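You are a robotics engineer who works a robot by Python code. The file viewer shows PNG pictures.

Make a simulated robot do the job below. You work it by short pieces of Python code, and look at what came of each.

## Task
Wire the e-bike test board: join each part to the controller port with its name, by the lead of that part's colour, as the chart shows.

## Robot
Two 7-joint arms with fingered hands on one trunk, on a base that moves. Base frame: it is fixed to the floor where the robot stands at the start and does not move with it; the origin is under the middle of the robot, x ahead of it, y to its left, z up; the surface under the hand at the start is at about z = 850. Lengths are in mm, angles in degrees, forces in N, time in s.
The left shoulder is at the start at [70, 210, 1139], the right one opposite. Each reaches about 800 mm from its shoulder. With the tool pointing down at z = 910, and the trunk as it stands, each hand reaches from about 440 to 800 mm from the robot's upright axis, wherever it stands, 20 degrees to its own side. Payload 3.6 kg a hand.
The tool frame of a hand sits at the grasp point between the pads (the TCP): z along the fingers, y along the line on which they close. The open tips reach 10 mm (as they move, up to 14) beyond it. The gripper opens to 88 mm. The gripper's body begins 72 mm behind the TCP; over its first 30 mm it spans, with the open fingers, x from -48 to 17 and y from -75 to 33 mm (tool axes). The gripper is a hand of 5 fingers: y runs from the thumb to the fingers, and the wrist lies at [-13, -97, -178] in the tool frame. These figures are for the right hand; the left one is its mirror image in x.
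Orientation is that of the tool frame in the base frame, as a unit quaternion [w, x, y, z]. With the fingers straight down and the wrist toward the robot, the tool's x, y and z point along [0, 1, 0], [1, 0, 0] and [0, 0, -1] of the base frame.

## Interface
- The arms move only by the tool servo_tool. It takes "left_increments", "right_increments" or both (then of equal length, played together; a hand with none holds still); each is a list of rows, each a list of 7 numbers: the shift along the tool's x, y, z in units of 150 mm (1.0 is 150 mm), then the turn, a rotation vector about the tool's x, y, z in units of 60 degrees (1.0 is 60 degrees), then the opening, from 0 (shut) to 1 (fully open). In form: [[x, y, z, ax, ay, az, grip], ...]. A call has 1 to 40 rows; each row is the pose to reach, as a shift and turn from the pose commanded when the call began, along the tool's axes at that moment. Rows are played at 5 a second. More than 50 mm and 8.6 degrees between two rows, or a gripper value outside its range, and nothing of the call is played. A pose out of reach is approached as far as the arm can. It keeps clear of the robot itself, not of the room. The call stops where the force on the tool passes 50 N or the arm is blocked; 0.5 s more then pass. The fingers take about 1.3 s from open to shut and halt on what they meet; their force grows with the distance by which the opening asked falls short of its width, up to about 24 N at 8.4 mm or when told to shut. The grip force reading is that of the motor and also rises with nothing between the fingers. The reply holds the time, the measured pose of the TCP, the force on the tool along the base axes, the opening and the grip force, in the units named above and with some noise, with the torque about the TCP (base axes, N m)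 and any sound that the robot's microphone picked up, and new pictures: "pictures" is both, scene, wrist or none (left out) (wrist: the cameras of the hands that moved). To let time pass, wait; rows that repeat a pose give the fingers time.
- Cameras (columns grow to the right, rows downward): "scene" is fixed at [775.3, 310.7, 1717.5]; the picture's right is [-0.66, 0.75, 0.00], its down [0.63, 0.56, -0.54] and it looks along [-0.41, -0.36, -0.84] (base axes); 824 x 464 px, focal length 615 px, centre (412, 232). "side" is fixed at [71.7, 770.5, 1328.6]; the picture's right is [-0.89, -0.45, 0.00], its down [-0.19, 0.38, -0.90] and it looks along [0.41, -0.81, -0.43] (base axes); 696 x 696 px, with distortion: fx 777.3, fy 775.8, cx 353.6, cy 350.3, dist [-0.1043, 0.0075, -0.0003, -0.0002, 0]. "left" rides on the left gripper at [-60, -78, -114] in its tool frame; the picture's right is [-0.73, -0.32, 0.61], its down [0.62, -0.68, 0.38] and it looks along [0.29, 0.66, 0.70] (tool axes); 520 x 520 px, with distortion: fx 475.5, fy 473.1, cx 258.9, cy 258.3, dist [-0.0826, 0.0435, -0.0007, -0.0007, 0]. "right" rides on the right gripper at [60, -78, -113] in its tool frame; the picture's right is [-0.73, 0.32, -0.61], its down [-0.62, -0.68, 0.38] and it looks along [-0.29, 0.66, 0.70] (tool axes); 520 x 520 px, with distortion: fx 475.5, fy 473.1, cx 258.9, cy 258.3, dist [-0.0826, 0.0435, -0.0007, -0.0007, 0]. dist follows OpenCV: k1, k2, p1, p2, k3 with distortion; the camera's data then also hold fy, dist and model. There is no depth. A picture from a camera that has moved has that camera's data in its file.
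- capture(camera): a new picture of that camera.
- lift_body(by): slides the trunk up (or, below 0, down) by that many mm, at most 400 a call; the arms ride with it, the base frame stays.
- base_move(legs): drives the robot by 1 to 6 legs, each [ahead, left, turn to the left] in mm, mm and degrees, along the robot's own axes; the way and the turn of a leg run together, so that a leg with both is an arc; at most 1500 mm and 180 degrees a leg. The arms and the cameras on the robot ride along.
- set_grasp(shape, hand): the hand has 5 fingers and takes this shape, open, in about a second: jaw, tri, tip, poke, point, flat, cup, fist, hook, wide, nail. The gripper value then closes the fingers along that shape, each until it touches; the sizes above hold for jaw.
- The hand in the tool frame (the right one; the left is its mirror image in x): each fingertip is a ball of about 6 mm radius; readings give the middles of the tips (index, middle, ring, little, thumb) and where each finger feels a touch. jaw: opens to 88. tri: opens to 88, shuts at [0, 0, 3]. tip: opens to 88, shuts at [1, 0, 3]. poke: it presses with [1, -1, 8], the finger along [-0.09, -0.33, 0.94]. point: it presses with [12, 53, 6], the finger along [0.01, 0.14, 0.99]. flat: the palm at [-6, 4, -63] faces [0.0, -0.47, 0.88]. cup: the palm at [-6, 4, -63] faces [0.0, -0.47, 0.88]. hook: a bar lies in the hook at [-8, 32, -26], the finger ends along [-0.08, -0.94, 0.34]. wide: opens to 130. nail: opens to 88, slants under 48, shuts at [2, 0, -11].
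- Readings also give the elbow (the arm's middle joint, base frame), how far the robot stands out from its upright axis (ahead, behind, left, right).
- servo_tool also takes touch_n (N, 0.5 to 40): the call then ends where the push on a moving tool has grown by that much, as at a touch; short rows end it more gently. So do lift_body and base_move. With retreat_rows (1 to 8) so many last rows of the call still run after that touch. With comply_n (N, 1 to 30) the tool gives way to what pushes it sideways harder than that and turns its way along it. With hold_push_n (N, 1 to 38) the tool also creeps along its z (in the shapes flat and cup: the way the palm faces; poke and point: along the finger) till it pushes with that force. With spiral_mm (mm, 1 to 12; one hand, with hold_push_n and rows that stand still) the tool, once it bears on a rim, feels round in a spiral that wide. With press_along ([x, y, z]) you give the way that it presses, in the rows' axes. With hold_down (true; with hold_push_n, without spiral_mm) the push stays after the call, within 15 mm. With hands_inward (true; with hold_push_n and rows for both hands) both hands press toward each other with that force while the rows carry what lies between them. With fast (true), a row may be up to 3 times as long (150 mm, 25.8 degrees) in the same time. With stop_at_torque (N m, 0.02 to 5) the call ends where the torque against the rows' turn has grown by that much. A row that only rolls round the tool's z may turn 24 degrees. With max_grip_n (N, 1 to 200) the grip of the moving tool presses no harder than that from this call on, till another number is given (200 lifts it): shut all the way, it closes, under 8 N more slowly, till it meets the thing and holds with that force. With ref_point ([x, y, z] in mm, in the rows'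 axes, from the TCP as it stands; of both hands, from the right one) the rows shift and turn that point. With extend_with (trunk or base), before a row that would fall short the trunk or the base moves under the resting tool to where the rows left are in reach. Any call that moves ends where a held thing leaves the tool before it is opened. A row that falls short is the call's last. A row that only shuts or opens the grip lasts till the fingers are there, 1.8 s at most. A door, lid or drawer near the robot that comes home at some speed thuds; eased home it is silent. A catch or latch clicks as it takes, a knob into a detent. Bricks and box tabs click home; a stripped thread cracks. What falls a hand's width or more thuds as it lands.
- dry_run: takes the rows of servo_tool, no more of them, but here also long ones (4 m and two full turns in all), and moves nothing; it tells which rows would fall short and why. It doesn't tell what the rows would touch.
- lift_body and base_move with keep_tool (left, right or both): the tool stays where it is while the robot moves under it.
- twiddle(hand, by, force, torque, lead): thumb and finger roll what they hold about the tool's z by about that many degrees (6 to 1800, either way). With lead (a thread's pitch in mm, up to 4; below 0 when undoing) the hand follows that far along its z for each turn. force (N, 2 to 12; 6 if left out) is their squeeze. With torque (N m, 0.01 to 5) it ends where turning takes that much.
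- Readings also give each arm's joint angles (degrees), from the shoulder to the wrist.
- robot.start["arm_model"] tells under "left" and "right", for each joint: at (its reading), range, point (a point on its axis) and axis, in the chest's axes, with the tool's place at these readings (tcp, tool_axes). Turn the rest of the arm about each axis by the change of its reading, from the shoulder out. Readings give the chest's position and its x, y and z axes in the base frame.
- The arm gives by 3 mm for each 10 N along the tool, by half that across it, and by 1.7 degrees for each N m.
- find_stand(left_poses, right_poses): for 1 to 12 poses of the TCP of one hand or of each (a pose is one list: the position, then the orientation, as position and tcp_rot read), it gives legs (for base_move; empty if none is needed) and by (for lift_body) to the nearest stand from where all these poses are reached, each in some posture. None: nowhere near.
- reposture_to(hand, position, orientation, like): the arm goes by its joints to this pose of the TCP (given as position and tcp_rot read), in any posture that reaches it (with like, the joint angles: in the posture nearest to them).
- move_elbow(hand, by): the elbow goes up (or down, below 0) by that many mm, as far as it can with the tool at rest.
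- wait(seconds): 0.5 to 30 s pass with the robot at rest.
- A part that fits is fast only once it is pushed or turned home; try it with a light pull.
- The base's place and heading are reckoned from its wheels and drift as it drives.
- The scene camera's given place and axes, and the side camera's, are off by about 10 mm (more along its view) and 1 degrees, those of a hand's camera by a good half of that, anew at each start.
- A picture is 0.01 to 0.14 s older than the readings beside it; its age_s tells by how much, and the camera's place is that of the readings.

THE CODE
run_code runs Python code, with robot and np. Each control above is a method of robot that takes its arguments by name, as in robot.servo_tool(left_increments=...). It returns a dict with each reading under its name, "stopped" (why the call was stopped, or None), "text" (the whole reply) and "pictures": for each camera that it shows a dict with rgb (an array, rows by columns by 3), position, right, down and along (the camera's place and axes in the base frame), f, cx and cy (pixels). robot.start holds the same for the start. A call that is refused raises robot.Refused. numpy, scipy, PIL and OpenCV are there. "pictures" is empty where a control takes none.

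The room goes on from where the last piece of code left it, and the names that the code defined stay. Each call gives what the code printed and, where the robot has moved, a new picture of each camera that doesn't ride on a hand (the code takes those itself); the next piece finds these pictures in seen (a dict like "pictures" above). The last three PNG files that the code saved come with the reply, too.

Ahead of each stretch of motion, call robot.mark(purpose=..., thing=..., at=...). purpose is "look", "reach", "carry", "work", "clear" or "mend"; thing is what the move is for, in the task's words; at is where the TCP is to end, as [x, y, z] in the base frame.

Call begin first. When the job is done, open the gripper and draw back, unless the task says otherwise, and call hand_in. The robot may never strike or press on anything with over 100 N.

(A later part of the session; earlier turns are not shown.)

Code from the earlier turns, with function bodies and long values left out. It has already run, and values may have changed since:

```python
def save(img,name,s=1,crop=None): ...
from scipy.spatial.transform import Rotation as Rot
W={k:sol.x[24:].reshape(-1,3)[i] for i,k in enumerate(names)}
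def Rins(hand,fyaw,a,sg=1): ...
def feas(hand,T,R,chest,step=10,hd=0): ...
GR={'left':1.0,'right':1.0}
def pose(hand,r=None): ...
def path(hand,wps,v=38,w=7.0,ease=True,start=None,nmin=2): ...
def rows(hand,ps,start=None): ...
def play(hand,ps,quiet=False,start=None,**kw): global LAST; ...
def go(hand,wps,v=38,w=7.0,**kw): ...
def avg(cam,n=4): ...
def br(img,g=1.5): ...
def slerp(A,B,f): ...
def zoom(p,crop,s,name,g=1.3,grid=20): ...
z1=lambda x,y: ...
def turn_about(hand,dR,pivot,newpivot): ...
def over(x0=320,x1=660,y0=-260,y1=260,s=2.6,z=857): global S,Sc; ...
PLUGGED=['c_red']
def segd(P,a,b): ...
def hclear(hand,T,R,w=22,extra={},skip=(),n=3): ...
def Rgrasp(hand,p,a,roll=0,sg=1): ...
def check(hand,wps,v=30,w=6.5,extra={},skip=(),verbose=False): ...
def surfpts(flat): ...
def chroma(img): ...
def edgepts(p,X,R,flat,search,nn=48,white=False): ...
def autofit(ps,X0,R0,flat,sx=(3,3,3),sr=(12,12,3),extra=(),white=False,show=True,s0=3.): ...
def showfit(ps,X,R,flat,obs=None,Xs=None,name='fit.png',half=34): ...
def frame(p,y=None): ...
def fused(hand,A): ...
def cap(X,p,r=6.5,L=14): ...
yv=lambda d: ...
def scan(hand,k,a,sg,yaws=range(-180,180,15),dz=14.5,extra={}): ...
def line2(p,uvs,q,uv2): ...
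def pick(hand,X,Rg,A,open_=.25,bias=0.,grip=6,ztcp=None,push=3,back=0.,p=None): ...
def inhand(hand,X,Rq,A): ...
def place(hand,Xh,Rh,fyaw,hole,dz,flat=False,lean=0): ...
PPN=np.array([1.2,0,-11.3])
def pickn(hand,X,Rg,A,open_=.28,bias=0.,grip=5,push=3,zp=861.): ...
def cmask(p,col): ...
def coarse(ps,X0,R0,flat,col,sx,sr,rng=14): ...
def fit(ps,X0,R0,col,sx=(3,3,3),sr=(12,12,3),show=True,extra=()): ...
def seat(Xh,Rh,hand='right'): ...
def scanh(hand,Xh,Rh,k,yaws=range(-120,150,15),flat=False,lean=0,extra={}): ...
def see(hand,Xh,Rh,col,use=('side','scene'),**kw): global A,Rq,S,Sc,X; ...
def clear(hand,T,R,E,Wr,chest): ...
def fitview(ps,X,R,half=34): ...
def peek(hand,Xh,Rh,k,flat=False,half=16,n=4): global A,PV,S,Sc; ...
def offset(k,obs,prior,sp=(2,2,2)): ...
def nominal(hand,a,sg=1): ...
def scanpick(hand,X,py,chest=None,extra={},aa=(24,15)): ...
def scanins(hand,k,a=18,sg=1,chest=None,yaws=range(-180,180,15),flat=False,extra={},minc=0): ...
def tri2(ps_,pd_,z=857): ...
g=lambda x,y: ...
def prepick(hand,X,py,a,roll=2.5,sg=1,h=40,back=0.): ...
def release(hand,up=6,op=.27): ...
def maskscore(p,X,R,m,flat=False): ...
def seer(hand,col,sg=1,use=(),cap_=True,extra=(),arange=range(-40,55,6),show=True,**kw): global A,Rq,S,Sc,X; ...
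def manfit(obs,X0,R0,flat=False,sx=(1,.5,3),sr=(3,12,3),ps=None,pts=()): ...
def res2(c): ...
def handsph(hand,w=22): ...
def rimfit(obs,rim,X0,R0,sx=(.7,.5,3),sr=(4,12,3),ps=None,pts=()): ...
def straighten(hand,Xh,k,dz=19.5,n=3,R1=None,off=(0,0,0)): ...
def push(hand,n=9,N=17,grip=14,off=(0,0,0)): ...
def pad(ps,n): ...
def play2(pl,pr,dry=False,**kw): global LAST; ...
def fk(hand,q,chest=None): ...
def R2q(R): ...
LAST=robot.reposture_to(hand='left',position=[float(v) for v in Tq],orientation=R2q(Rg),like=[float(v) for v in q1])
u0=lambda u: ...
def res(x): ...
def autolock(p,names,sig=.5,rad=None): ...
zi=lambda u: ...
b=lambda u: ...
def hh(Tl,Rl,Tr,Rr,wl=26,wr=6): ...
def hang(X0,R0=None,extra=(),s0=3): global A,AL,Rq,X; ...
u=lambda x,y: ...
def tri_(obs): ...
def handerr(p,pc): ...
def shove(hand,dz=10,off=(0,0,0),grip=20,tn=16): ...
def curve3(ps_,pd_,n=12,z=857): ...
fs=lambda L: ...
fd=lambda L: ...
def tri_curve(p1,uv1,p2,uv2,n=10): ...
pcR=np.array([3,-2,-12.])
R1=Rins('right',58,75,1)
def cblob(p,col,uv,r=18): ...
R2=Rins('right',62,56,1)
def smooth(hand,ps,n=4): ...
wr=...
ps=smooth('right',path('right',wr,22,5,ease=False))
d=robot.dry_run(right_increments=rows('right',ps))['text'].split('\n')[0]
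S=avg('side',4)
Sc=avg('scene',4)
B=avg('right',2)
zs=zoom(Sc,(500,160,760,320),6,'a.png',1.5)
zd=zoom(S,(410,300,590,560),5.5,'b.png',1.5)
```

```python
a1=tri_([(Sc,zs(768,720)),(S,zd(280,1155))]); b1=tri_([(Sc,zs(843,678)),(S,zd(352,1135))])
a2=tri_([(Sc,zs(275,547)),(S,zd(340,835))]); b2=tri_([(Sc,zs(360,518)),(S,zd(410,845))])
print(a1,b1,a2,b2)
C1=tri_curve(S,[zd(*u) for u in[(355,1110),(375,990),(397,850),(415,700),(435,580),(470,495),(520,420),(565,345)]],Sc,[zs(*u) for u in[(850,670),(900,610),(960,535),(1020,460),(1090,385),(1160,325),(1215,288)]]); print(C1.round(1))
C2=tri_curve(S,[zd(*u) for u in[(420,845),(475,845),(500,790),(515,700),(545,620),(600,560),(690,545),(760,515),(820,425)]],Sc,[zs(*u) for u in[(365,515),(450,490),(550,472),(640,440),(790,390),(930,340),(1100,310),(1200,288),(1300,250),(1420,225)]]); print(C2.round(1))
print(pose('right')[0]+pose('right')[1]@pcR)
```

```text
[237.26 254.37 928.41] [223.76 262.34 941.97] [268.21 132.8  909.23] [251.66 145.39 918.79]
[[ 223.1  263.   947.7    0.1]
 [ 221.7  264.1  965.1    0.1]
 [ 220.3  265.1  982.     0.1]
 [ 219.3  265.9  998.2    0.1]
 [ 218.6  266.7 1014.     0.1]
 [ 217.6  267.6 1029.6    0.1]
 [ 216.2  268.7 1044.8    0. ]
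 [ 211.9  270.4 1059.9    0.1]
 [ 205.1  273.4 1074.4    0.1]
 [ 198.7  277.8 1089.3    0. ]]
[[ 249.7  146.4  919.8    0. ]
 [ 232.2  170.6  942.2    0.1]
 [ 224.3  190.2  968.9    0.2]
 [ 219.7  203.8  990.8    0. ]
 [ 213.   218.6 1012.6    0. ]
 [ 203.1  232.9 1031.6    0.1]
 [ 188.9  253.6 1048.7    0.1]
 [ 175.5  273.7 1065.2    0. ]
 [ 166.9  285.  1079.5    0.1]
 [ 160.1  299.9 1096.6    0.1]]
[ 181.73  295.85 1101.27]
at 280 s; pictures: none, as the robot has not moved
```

```python
gs=[(177,87,930),(186,75,948),(215,42,945),(250,20,930),(300,5,925),(350,-8,925)]
S=avg('side',3);Sc=avg('scene',3)
zs=zoom(Sc,(410,170,590,300),8,'a.png',1.5); zd=zoom(S,(400,360,600,480),7,'b.png',1.5)
for a in(25,33): scanins('left','c_orange',a,1,yaws=range(-110,70,10),minc=-2)
for a in(35,45): scanins('left','c_orange',a,-1,yaws=range(-150,-40,10),minc=-2)
print([int(feas('right',np.array(P)-R2@pcR,R2,LAST['chest position'],12)[0]) for P in[(208,280,1118),(260,200,1170),(317,92,1201)]])
```

```text
left c_orange sg 1 a 25 -90:m18 c0 in_c_green | -80:m24 c0 in_c_green | 20:m27 c4 ctl | 50:m18 c3 cord_p_green | 60:m8 c4 ctl
left c_orange sg 1 a 33 -90:m21 c0 in_c_green | -80:m29 c3 in_c_green | -70:m34 c1 motor | -60:m40 c0 motor | 10:m23 c-1 in_c_green | 20:m23 c3 in_c_green | 30:m24 c4 ctl | 40:m26 c4 ctl | 50:m23 c4 ctl | 60:m12 c4 ctl
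left c_orange sg -1 a 35 
left c_orange sg -1 a 45 -130:m37 c0 in_c_green
[11, 27, 23]
at 280 s; pictures: a.png, b.png
```

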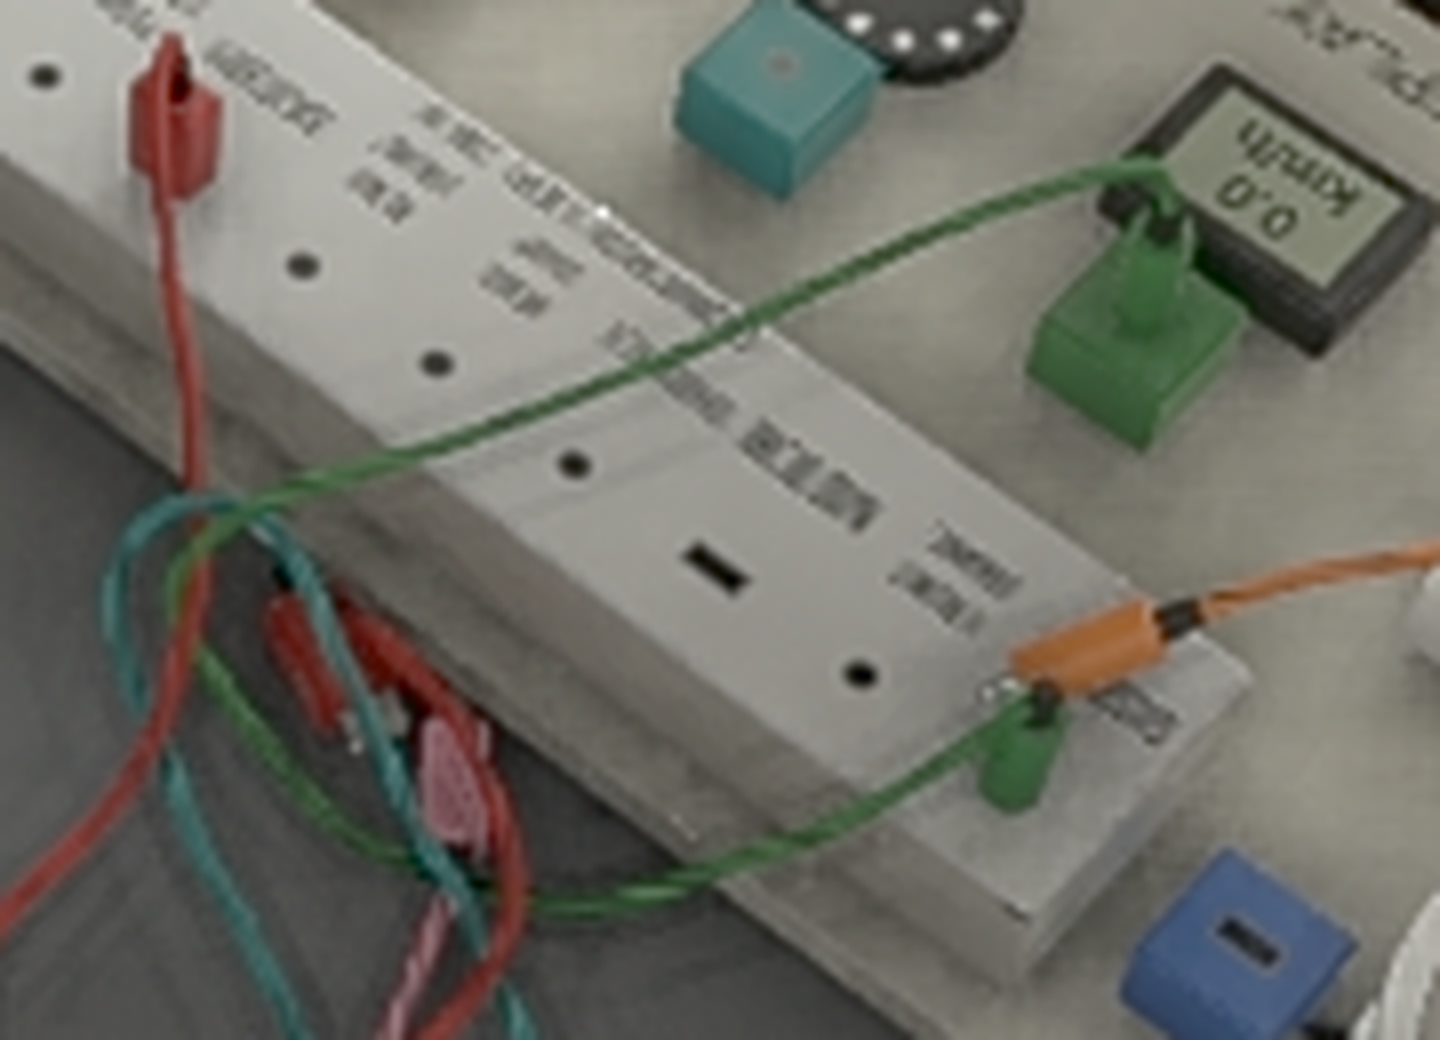

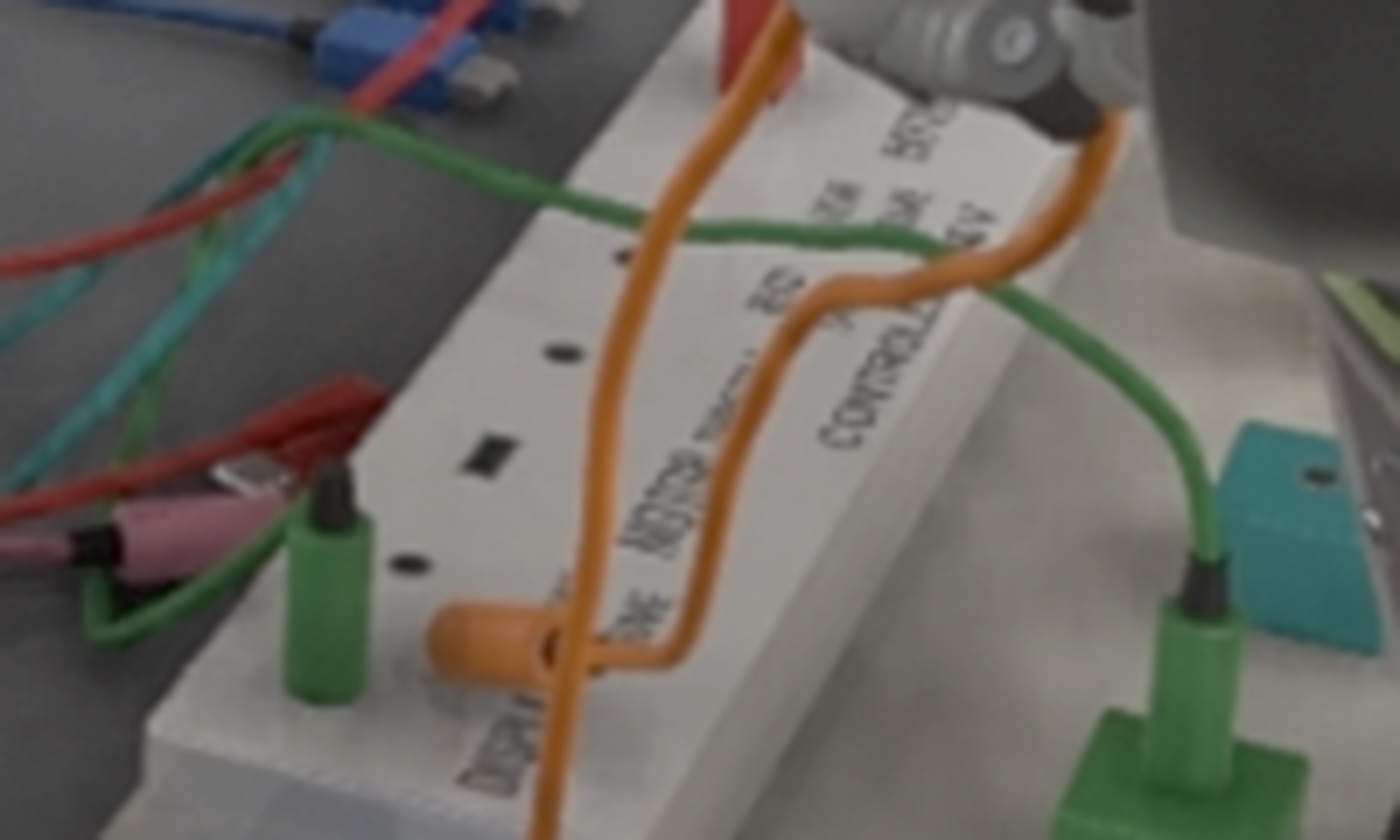

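```python
G=tri_curve(S,[zd(*u) for u in[(1208,550),(1195,460),(1150,395),(1070,335),(990,290),(915,240),(800,238),(680,228),(550,195),(430,150),(320,118)]],Sc,[zs(*u) for u in[(1170,200),(1150,160),(1080,178),(960,225),(760,315),(600,385),(430,450),(260,500),(200,555)]],12); print(G.round(0))
def caps_of(C,name,r=2.3): return {name+str(i):(C[i,:3],C[i+1,:3],r) for i in range(len(C)-1)}
GC=caps_of(G,'g')
for y in(20,25,30,40):
  for a in (33,38):
    R=Rins('left',y,a,1); T=W['c_orange']+[0,0,17]-R@(PPN*[-1,1,1]); print(y,a,hclear('left',T,R,14,GC,('c_orange',),4))
```

```text
[[182.  61. 908.   0.]
 [184.  76. 932.   0.]
 [194.  79. 944.   0.]
 [207.  74. 947.   0.]
 [221.  70. 950.   0.]
 [236.  64. 950.   0.]
 [253.  53. 940.   0.]
 [272.  41. 932.   0.]
 [290.  32. 927.   0.]
 [309.  22. 923.   0.]
 [328.  11. 919.   0.]
 [351.  -7. 910.   0.]]
20 33 [(-0.1, 'g6'), (-0.0, 'g5'), (1.2, 'g4'), (3.9, 'g3')]
20 38 [(0.6, 'g5'), (0.6, 'g6'), (3.5, 'in_c_green'), (4.0, 'g4')]
25 33 [(-2.6, 'g4'), (-2.5, 'g5'), (-1.4, 'g6'), (0.7, 'g3')]
25 38 [(-0.1, 'g6'), (0.5, 'g4'), (0.5, 'g5'), (5.4, 'g3')]
30 33 [(-6.1, 'g4'), (-6.1, 'g5'), (-4.6, 'g3'), (-2.1, 'g6')]
30 38 [(-2.3, 'g4'), (-2.3, 'g5'), (-0.3, 'g6'), (1.2, 'g3')]
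40 33 [(-11.7, 'g4'), (-9.8, 'g5'), (-9.0, 'g3'), (-4.1, 'g2')]
40 38 [(-4.8, 'g4'), (-4.3, 'g5'), (-2.4, 'g3'), (1.0, 'g6')]
at 280 s; pictures: none, as the robot has not moved
```

```python
RL=Rins('left',22,33,1); Tl,Rl=pose('left')
wr=[(np.array([208,278,1120])-R2@pcR,R2,0),(np.array([262,195,1170])-R2@pcR,R2,0),(np.array([303,112,1196])-R2@pcR,R2,0)]
pr=smooth('right',path('right',wr,20,5,ease=False))
TLw=W['c_orange']+[0,0,75]-yv(22)*50
wl=[(Tl+[8,-8,45],Rl,.3),((200,170,1000),slerp(Rl,RL,.7),.3),(TLw,RL,.3)]
pl=path('left',wl,26,6); pl=[(Tl,Rl,.3)]*6+pl
check('left',wl,26,6,GC); print(len(pl),len(pr)); play2(pl,pr,dry=True)
```

```text
margin [34, 4, 5, 19, 15, 12, 9, 8, 9, 11, 13, 16, 17]
clear [((19.0, 'g4'), 12), ((19.7, 'g4'), 11), ((25.2, 'g4'), 10), ((36.0, 'g3'), 9)]
13 every row is in reach
19 16
19 ['every row is in reach', 'left fingertips at the last pose, as now bent (base frame): [[245.0, 59.0, 975.0], [218.0, 73.0, 998.0], [219.0, 75.0, 1014.0], [219.0, 77.0, 1024.0], [231.0, 94.0, 976.0]]', 'right fingertips at the last pose, as now bent (base frame): [[300.0, 113.0, 1194.0], [296.0, 101.0, 1231.0], [302.0, 107.0, 1244.0], [306.0, 112.0, 1253.0], [306.0, 112.0, 1196.0]]']
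at 280 s; pictures: scene, side
```

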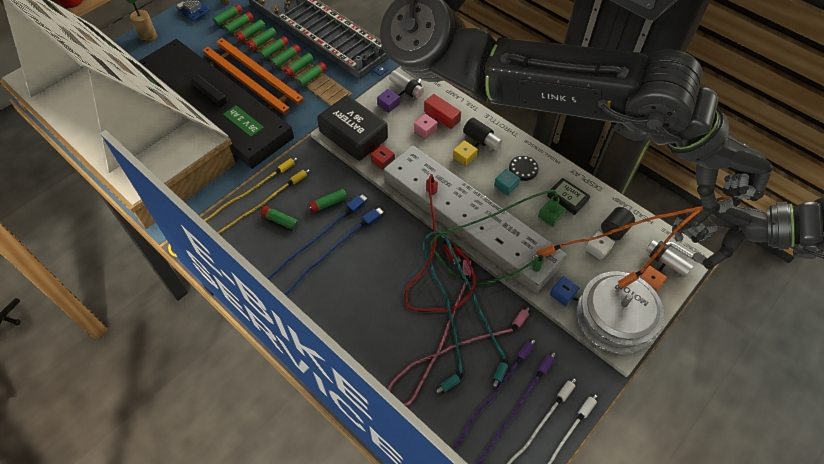

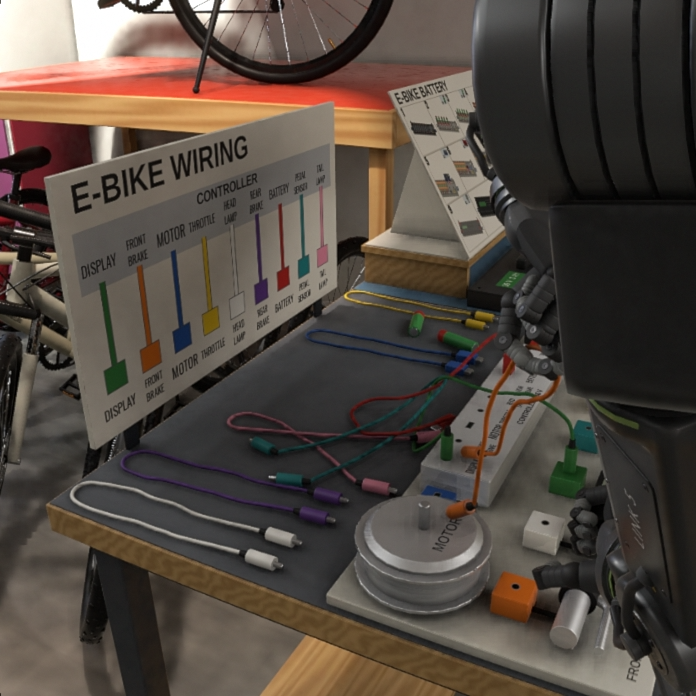

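```python
robot.mark(purpose='mend',thing='orange lead (controller end came out)',at=list(TLw.round()))
play2(pl,pr)
A=avg('left',2);S=avg('side',2);Sc=avg('scene',2)
save(br(A['rgb'],1.4),'a.png',2); zs=zoom(Sc,(470,150,630,310),7,'b.png',1.5); zd=zoom(S,(380,260,540,480),6,'c.png',1.5)
```

```text
t 284.1 left pos [246.7, 81.5, 970.1] F [0.2, -0.5, -0.7] M [-0.02, -0.01, -0.01] w 26.2 gf 0.0 q [6.9, 43.5, -96.1, 126.3, 117.7, 72.5, -159.1] chest 1386.2 stopped None
   > left joints allow a turn about the tool's z of: [10.0, -90.0]
   > right joints allow a turn about the tool's z of: [120.0, -170.0]
t 284.1 right pos [304.7, 119.4, 1186.2] F [0.2, -0.4, 0.3] M [0.01, 0.01, 0.0] w 0.0 gf 8.3 q [68.5, 20.4, -78.3, 120.5, 91.3, -57.5, -70.5] chest 1386.2 stopped None
   > left joints allow a turn about the tool's z of: [10.0, -90.0]
   > right joints allow a turn about the tool's z of: [120.0, -170.0]
at 284 s; pictures: scene, side, a.png, b.png, c.png
```

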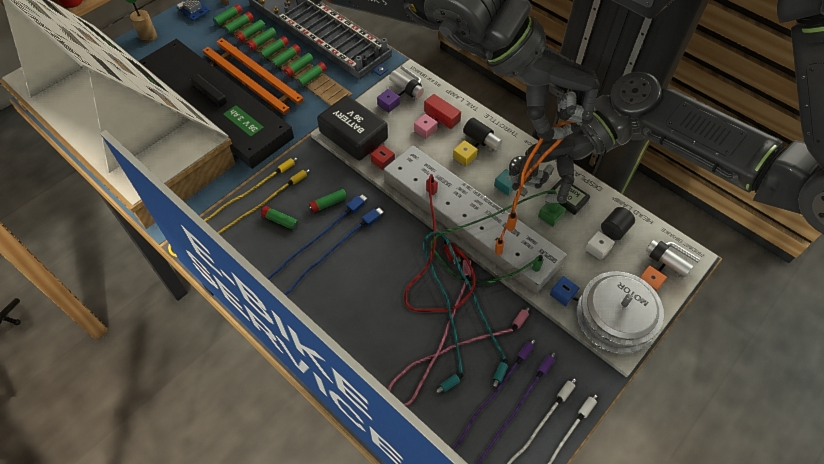

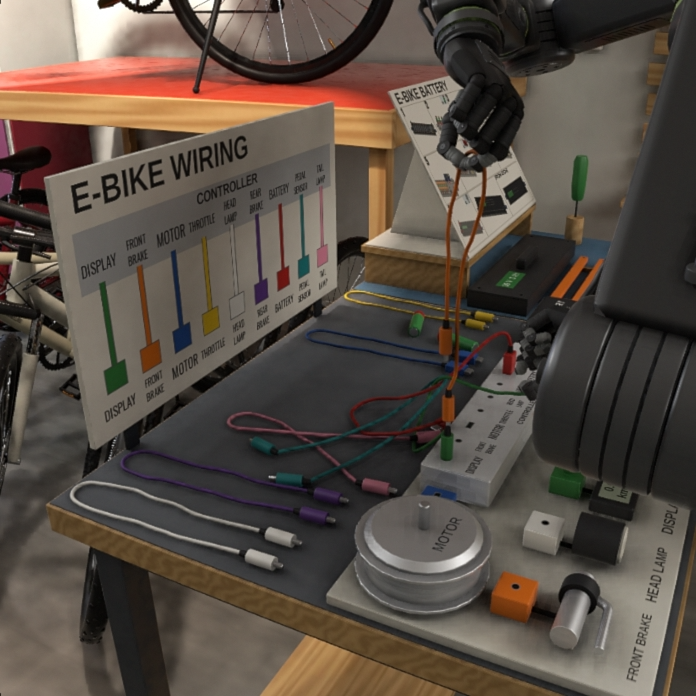

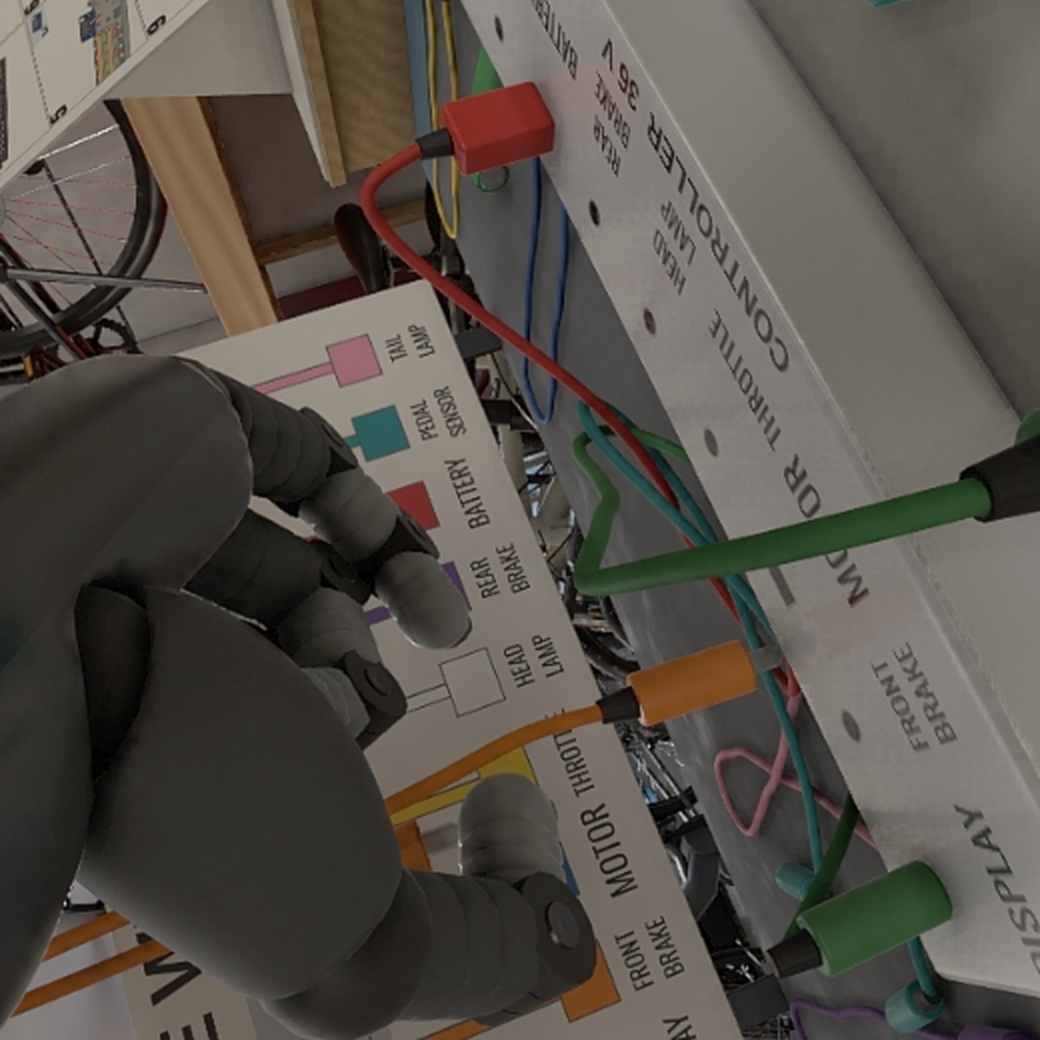

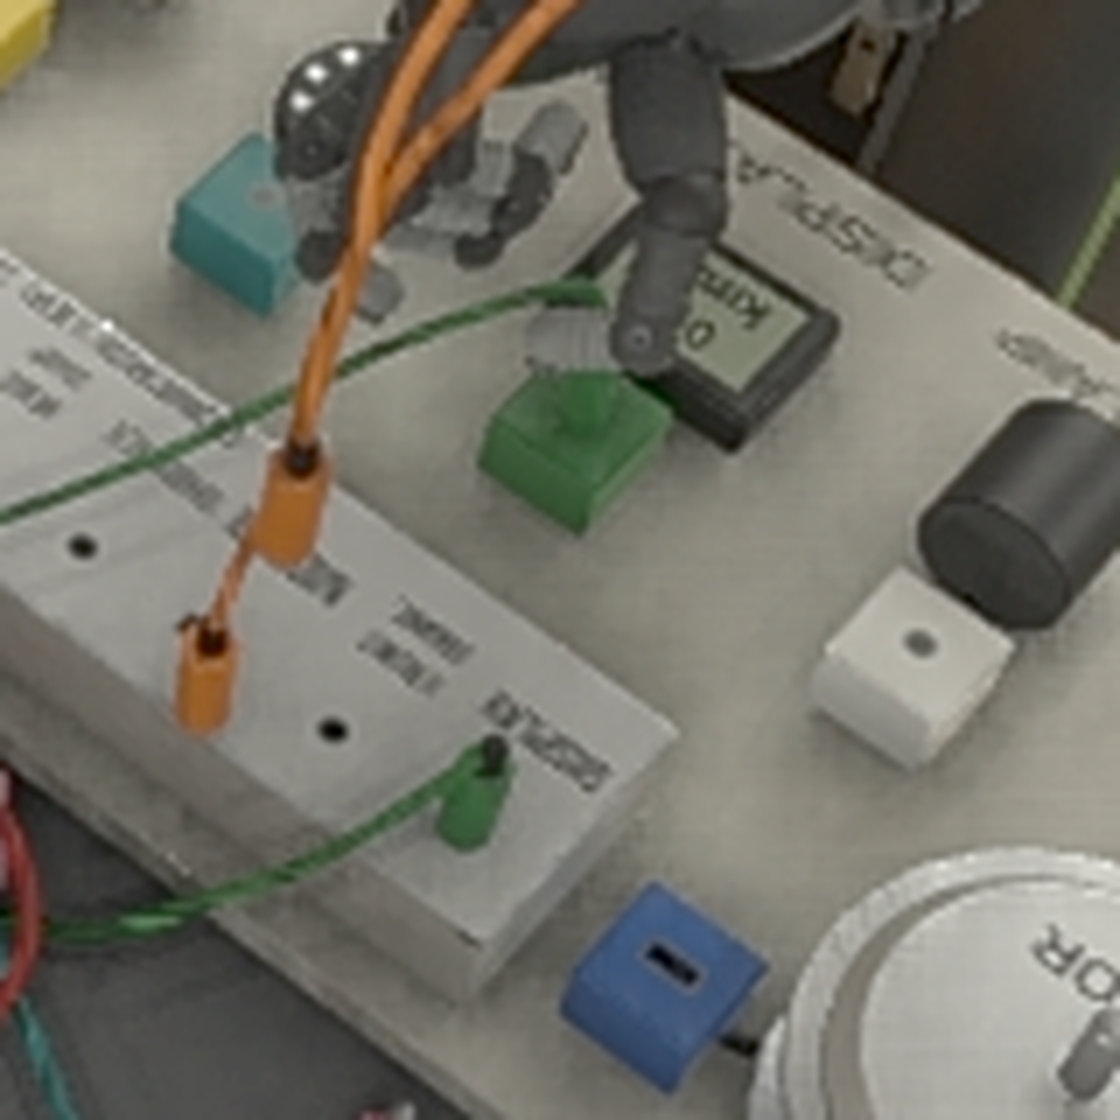

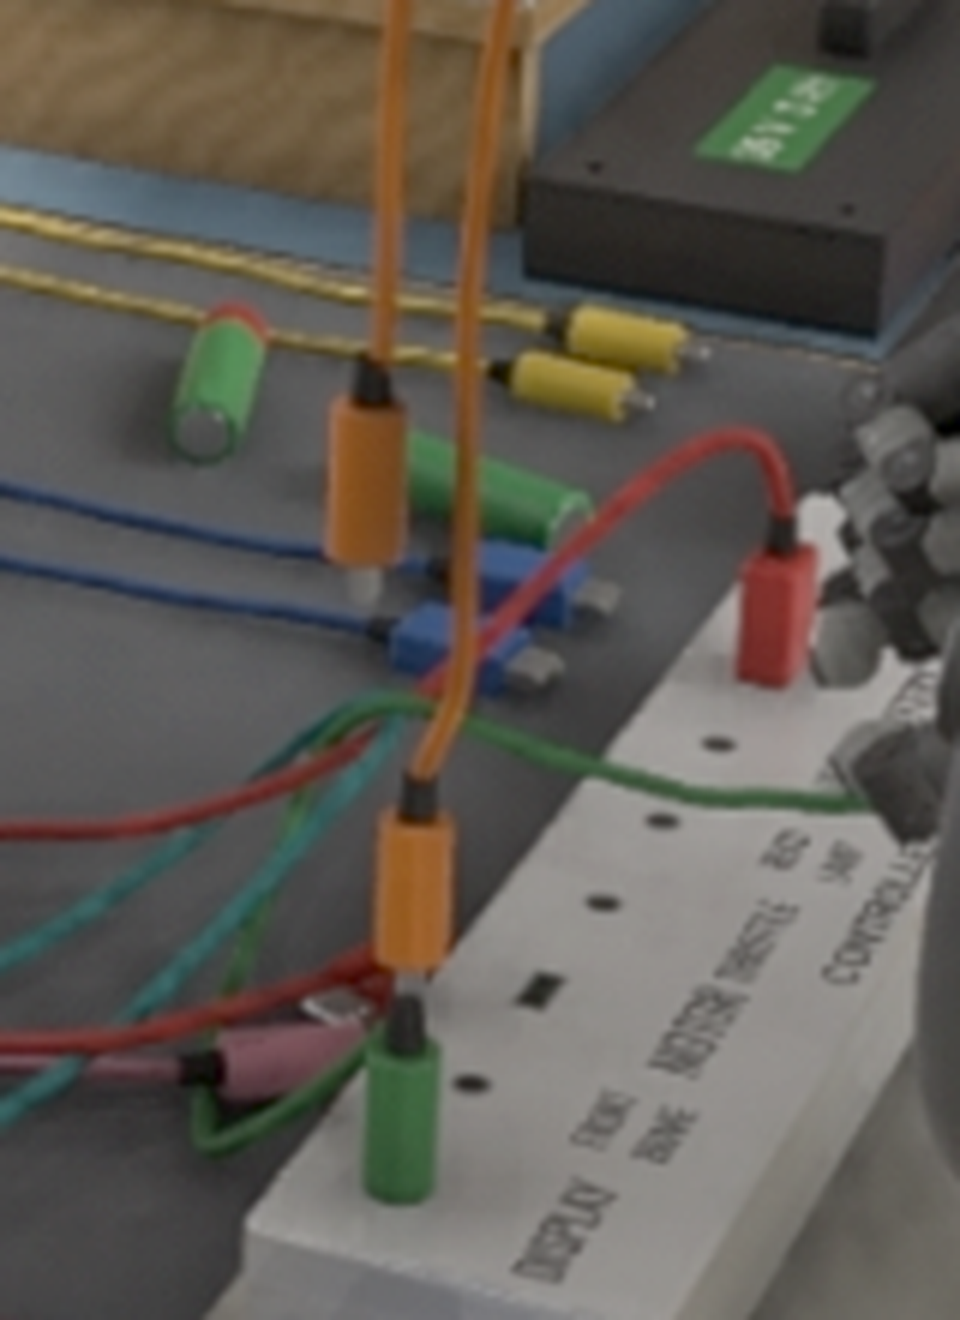

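```python
def hangfit(X0,col,cams=('left','side','scene'),R0=None,n=1,show=False,sx=(8,8,5),sr=(10,10,3)):
    global A,S,Sc,B
    ps=[avg(c,n) for c in cams]
    for p in ps: globals()[{'left':'A','right':'B','side':'S','scene':'Sc'}[p['cam']]]=p
    return fit(ps,X0,frame(np.array([0,0,-1.]),np.array([0,1.,0])) if R0 is None else R0,col,sx=sx,sr=sr,show=show)
X0=tri_([(A,(346,342)),(S,zd(415,890)),(Sc,zs(207,682))]); print(X0)
for i in range(3):
    X,Rq=hangfit(X0,'orange',show=i==2); X0=X
```

```text
[315.86  77.89 919.65]
autofit [-1.3   0.33  0.83  3.49 14.32  0.01] n [42, 21, 23] medres 0.66 X [316.15  77.82 921.3 ] axis [-0.06  0.03 -1.  ] tip [314.62  78.62 897.37]
autofit [-1.79  0.3   1.32  3.26 16.39 -0.  ] n [41, 21, 22] medres 0.59 X [316.27  77.77 921.32] axis [-0.07  0.03 -1.  ] tip [314.61  78.53 897.39]
autofit [-2.23  0.11  1.37  3.6  13.76  0.  ] n [41, 20, 22] medres 0.65 X [316.3   77.76 921.27] axis [-0.07  0.03 -1.  ] tip [314.73  78.55 897.33]
at 291 s; pictures: fit.png
```

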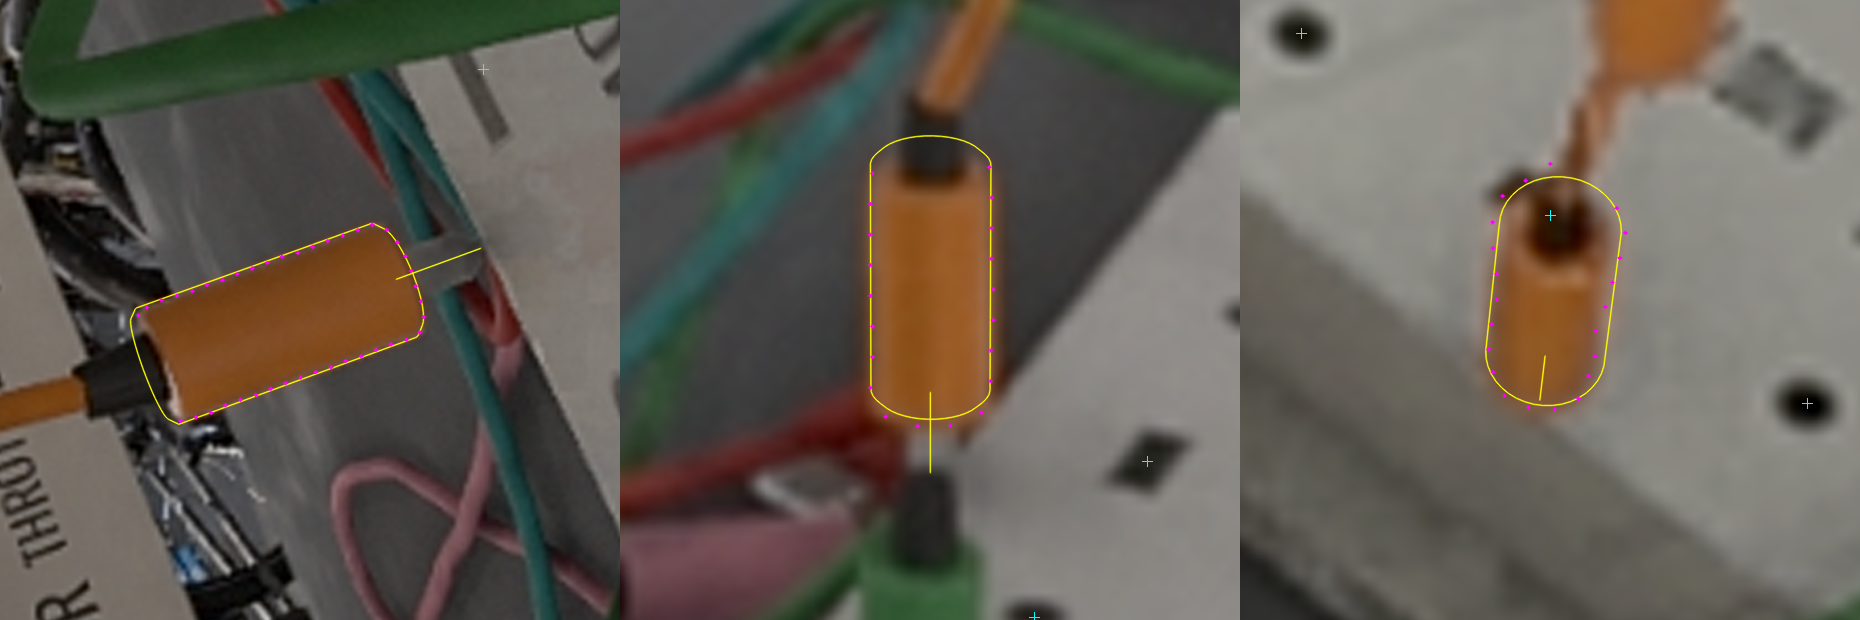

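```python
pcL=PPN*[-1,1,1]; print(pcL)
for y in(0,10,22):
    R=Rins('left',y,32,1); T=X+[0,0,2]-R@pcL; print(y,hclear('left',T,R,26,GC,(),4),int(feas('left',T,R,LAST['chest position'],12)[0]))
RL=Rins('left',10,32,1); Tg=X+[0,0,2]-RL@(pcL+[0,0,-.5])
wl=[(Tg-RL[:,2]*22,RL,.3),(Tg,RL,.3)]; check('left',wl,16,5,GC)
```

```text
[ -1.2   0.  -11.3]
0 [(0.6, 'g6'), (2.7, 'g7'), (3.8, 'g5'), (4.8, 'g8')] 31
10 [(-0.1, 'g6'), (1.1, 'g7'), (3.4, 'g8'), (4.4, 'g5')] 31
22 [(-0.9, 'g4'), (-0.9, 'g5'), (1.5, 'g7'), (2.4, 'g6')] 32
margin [18, 20, 22, 24, 26, 28, 30, 31]
clear [((-0.1, 'g6'), 6), ((-0.1, 'g6'), 7), ((1.7, 'g4'), 5), ((5.7, 'g7'), 4)]
8 every row is in reach
at 291 s; pictures: scene, side
```

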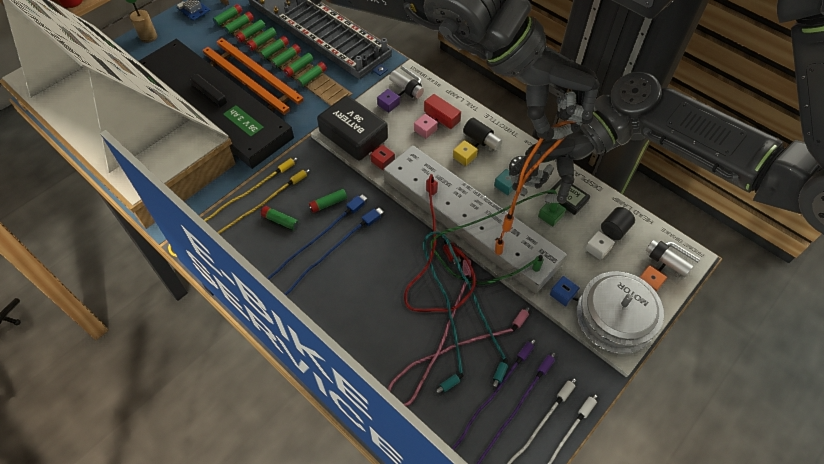

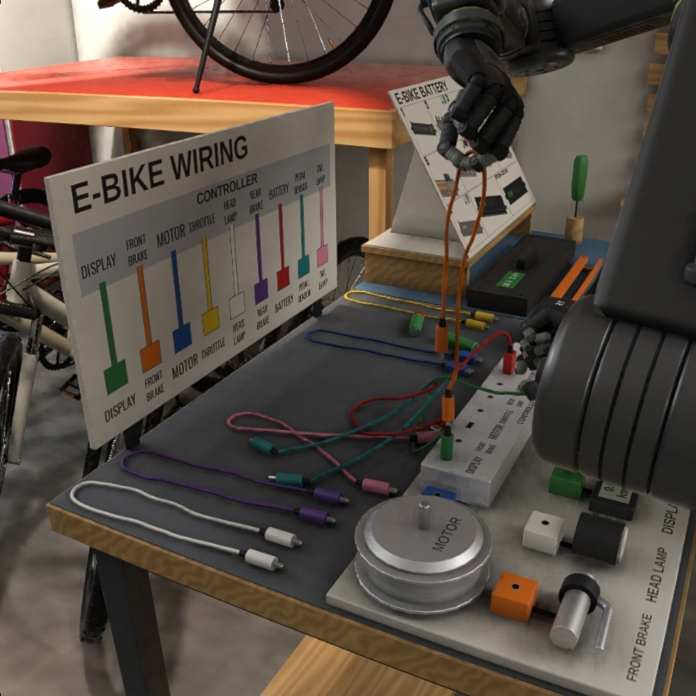

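```python
RL=Rins('left',20,29,1); Tg=X+[0,0,2]-RL@(pcL+[0,0,-.5])
wl=[(Tg-RL[:,2]*20,RL,.3),(Tg,RL,.3)]
robot.mark(purpose='reach',thing='orange plug',at=list(Tg.round()))
go('left',wl,16,5)
X,Rq=hangfit(X,'orange',R0=Rq,n=3,show=True,sx=(3,3,3))
T,R=fused('left',A); print('in tool',R.T@(X-T),R.T@Rq[:,2],LAST['left_fingertips'])
```

```text
t 293.0 left pos [327.6, 79.5, 918.9] F [-0.1, -0.3, -0.4] M [0.0, -0.01, 0.02] w 26.2 gf 0.0 q [14.0, 39.8, -91.8, 110.2, 119.1, 61.1, -150.5] chest 1386.1 stopped None
   > left joints allow a turn about the tool's z of: [40.0, -110.0]
autofit [-0.22  0.42  1.07  6.53 -9.25 -0.01] n [7, 6, 17] medres 1.14 X [316.59  80.67 927.32] axis [ 0.65  0.02 -0.76] tip [332.17  81.09 909.07]
in tool [  1.2   -4.81 -13.44] [-0.37  0.2   0.91] [[-1.1, 18.8, -11.3], [6.8, -3.9, -40.0], [21.7, -6.0, -47.7], [29.6, -7.2, -52.1], [-0.9, -19.7, -11.8]]
at 293 s; pictures: scene, side, fit.png
```

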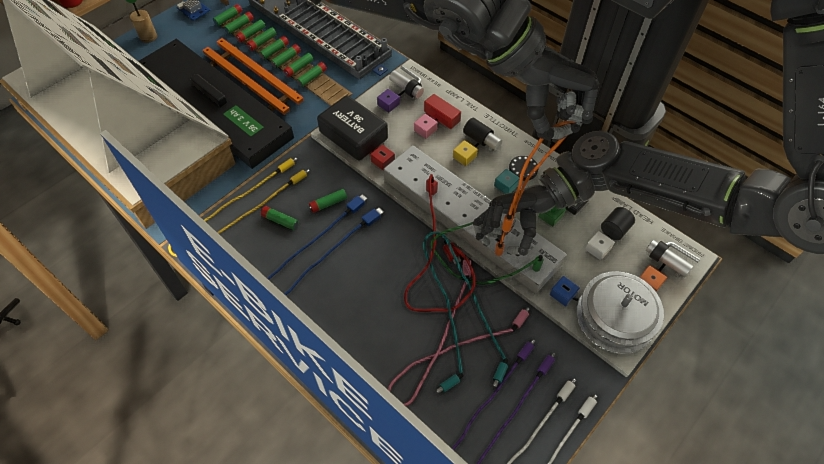

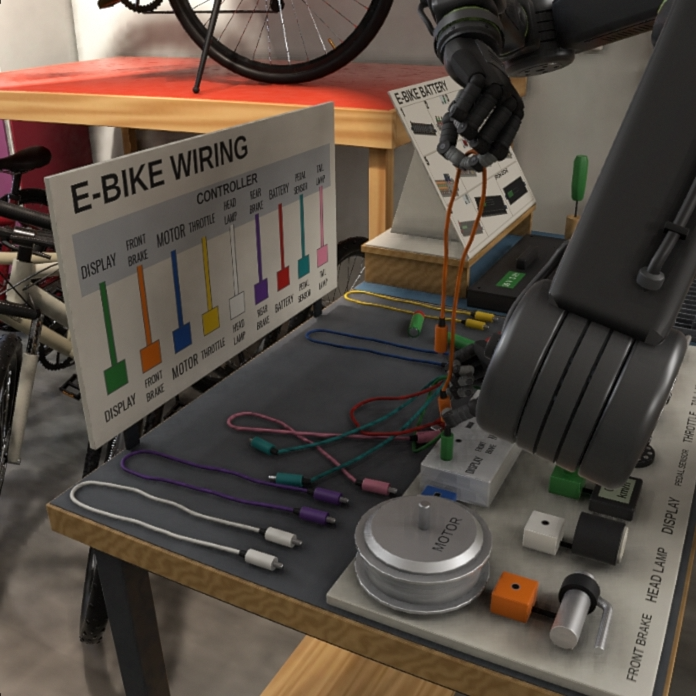

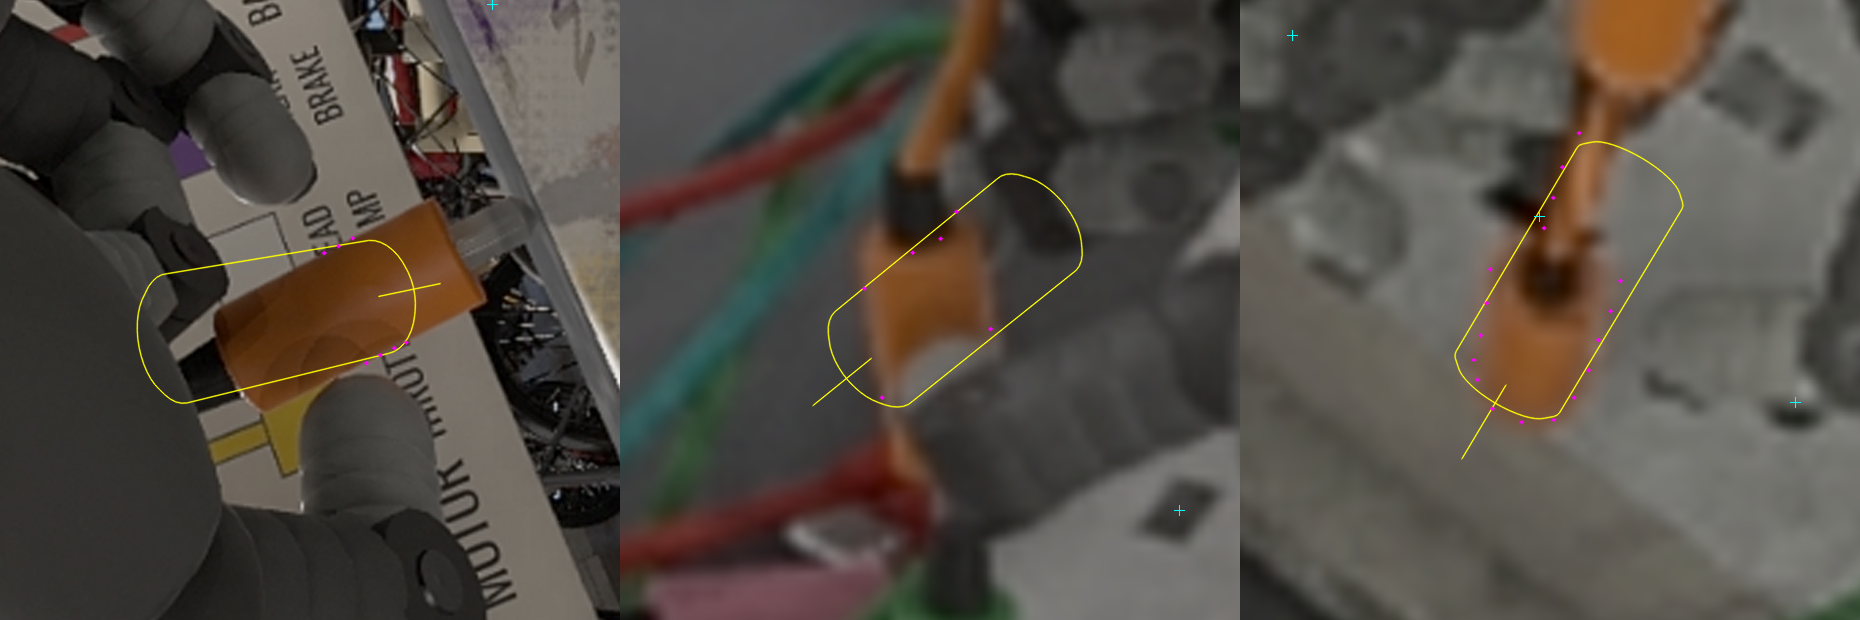

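```python
DN=frame(np.array([0,0,-1.]),np.array([0,1.,0]))
X,Rq=autofit([A,Sc],np.array([317.5,78.3,921.]),Rot.from_rotvec([0,np.radians(6),0]).as_matrix()@DN,False,sx=(2,2,1),sr=(6,6,3),s0=2.)
T,R=fused('left',A); print('in tool',R.T@(X-T),R.T@Rq[:,2])
showfit([A,S,Sc],X,Rq,False)
```

```text
autofit [-0.79  1.32 -0.45  1.42 -0.49  0.02] n [8, 23] medres 0.68 X [318.33  79.62 921.36] axis [-0.1  -0.02 -1.  ] tip [316.03  79.02 897.48]
in tool [-3.39 -3.27 -9.42] [-0.92 -0.02  0.4 ]
at 293 s; pictures: fit.png
```

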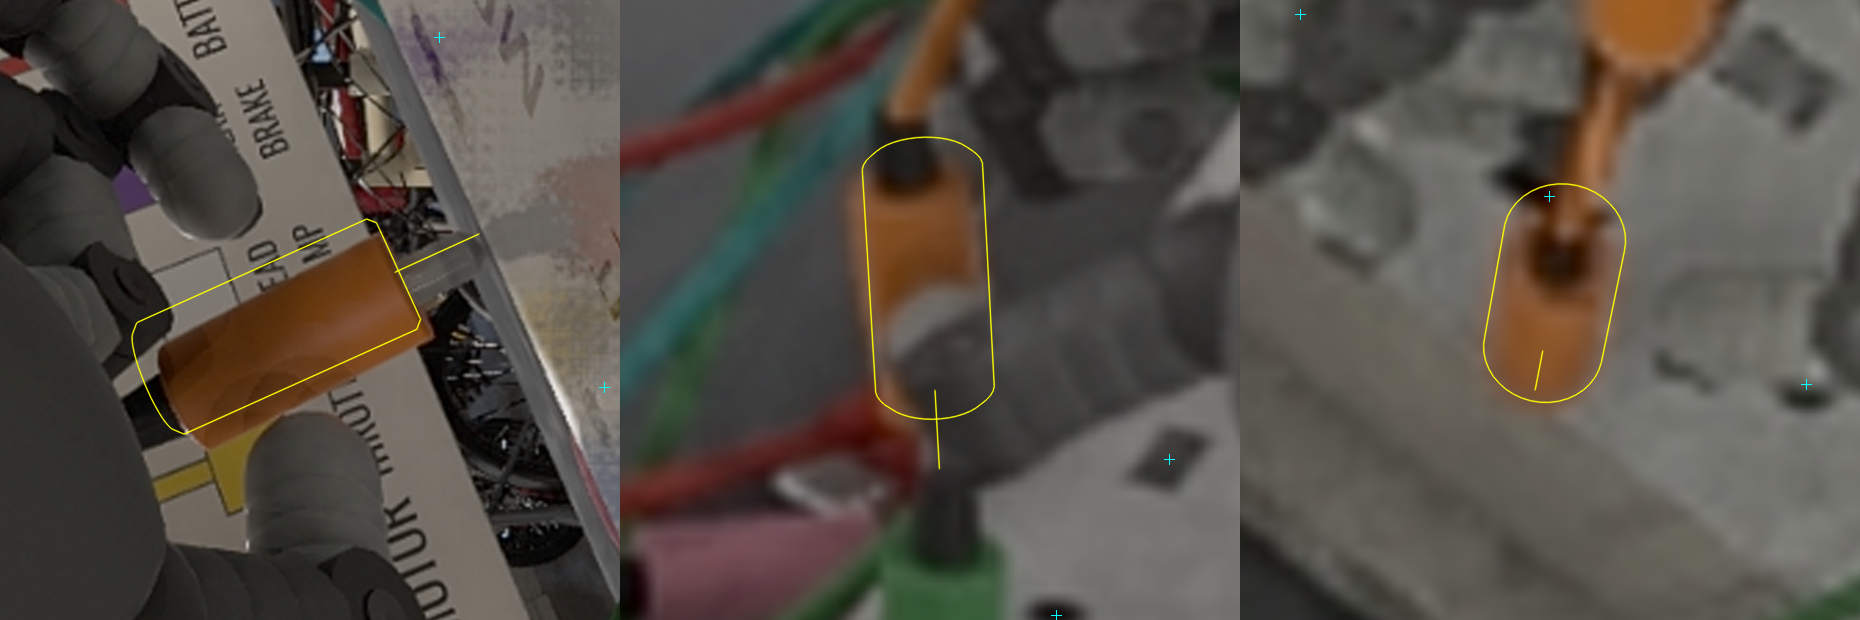

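```python
fv=fitview([A,S,Sc],X,Rq)
X,Rq=manfit([(A,'b',[fv[0](*u) for u in[(175,337),(260,294),(368,238),(215,440),(340,386),(425,345),(408,285)]]),(S,'b',[fv[1](*u) for u in[(849,215),(855,280),(866,350),(972,205),(979,270)]]),(Sc,'b',[fv[2](*u) for u in[(1484,330),(1490,280),(1600,340),(1540,412)]])],X,Rq,sx=(3,3,3),sr=(8,8,3),ps=[A,S,Sc])
print('in tool',R.T@(X-T),R.T@Rq[:,2])
```

```text
manfit [-0.54  2.23  0.29  1.28  1.05  0.  ] res [-4.2 -2.8 -0.3 -4.  -0.2 -0.1  0.   0.1  0.1 -1.1  0.6  1.   2.8  3.5 -3.6 -0.4] X [318.84  81.84 920.97] axis [-0.11 -0.05 -0.99] tip [316.1   80.7  897.15]
in tool [-3.12 -5.19 -8.17] [-0.93 -0.    0.37]
at 293 s; pictures: fit.png
```

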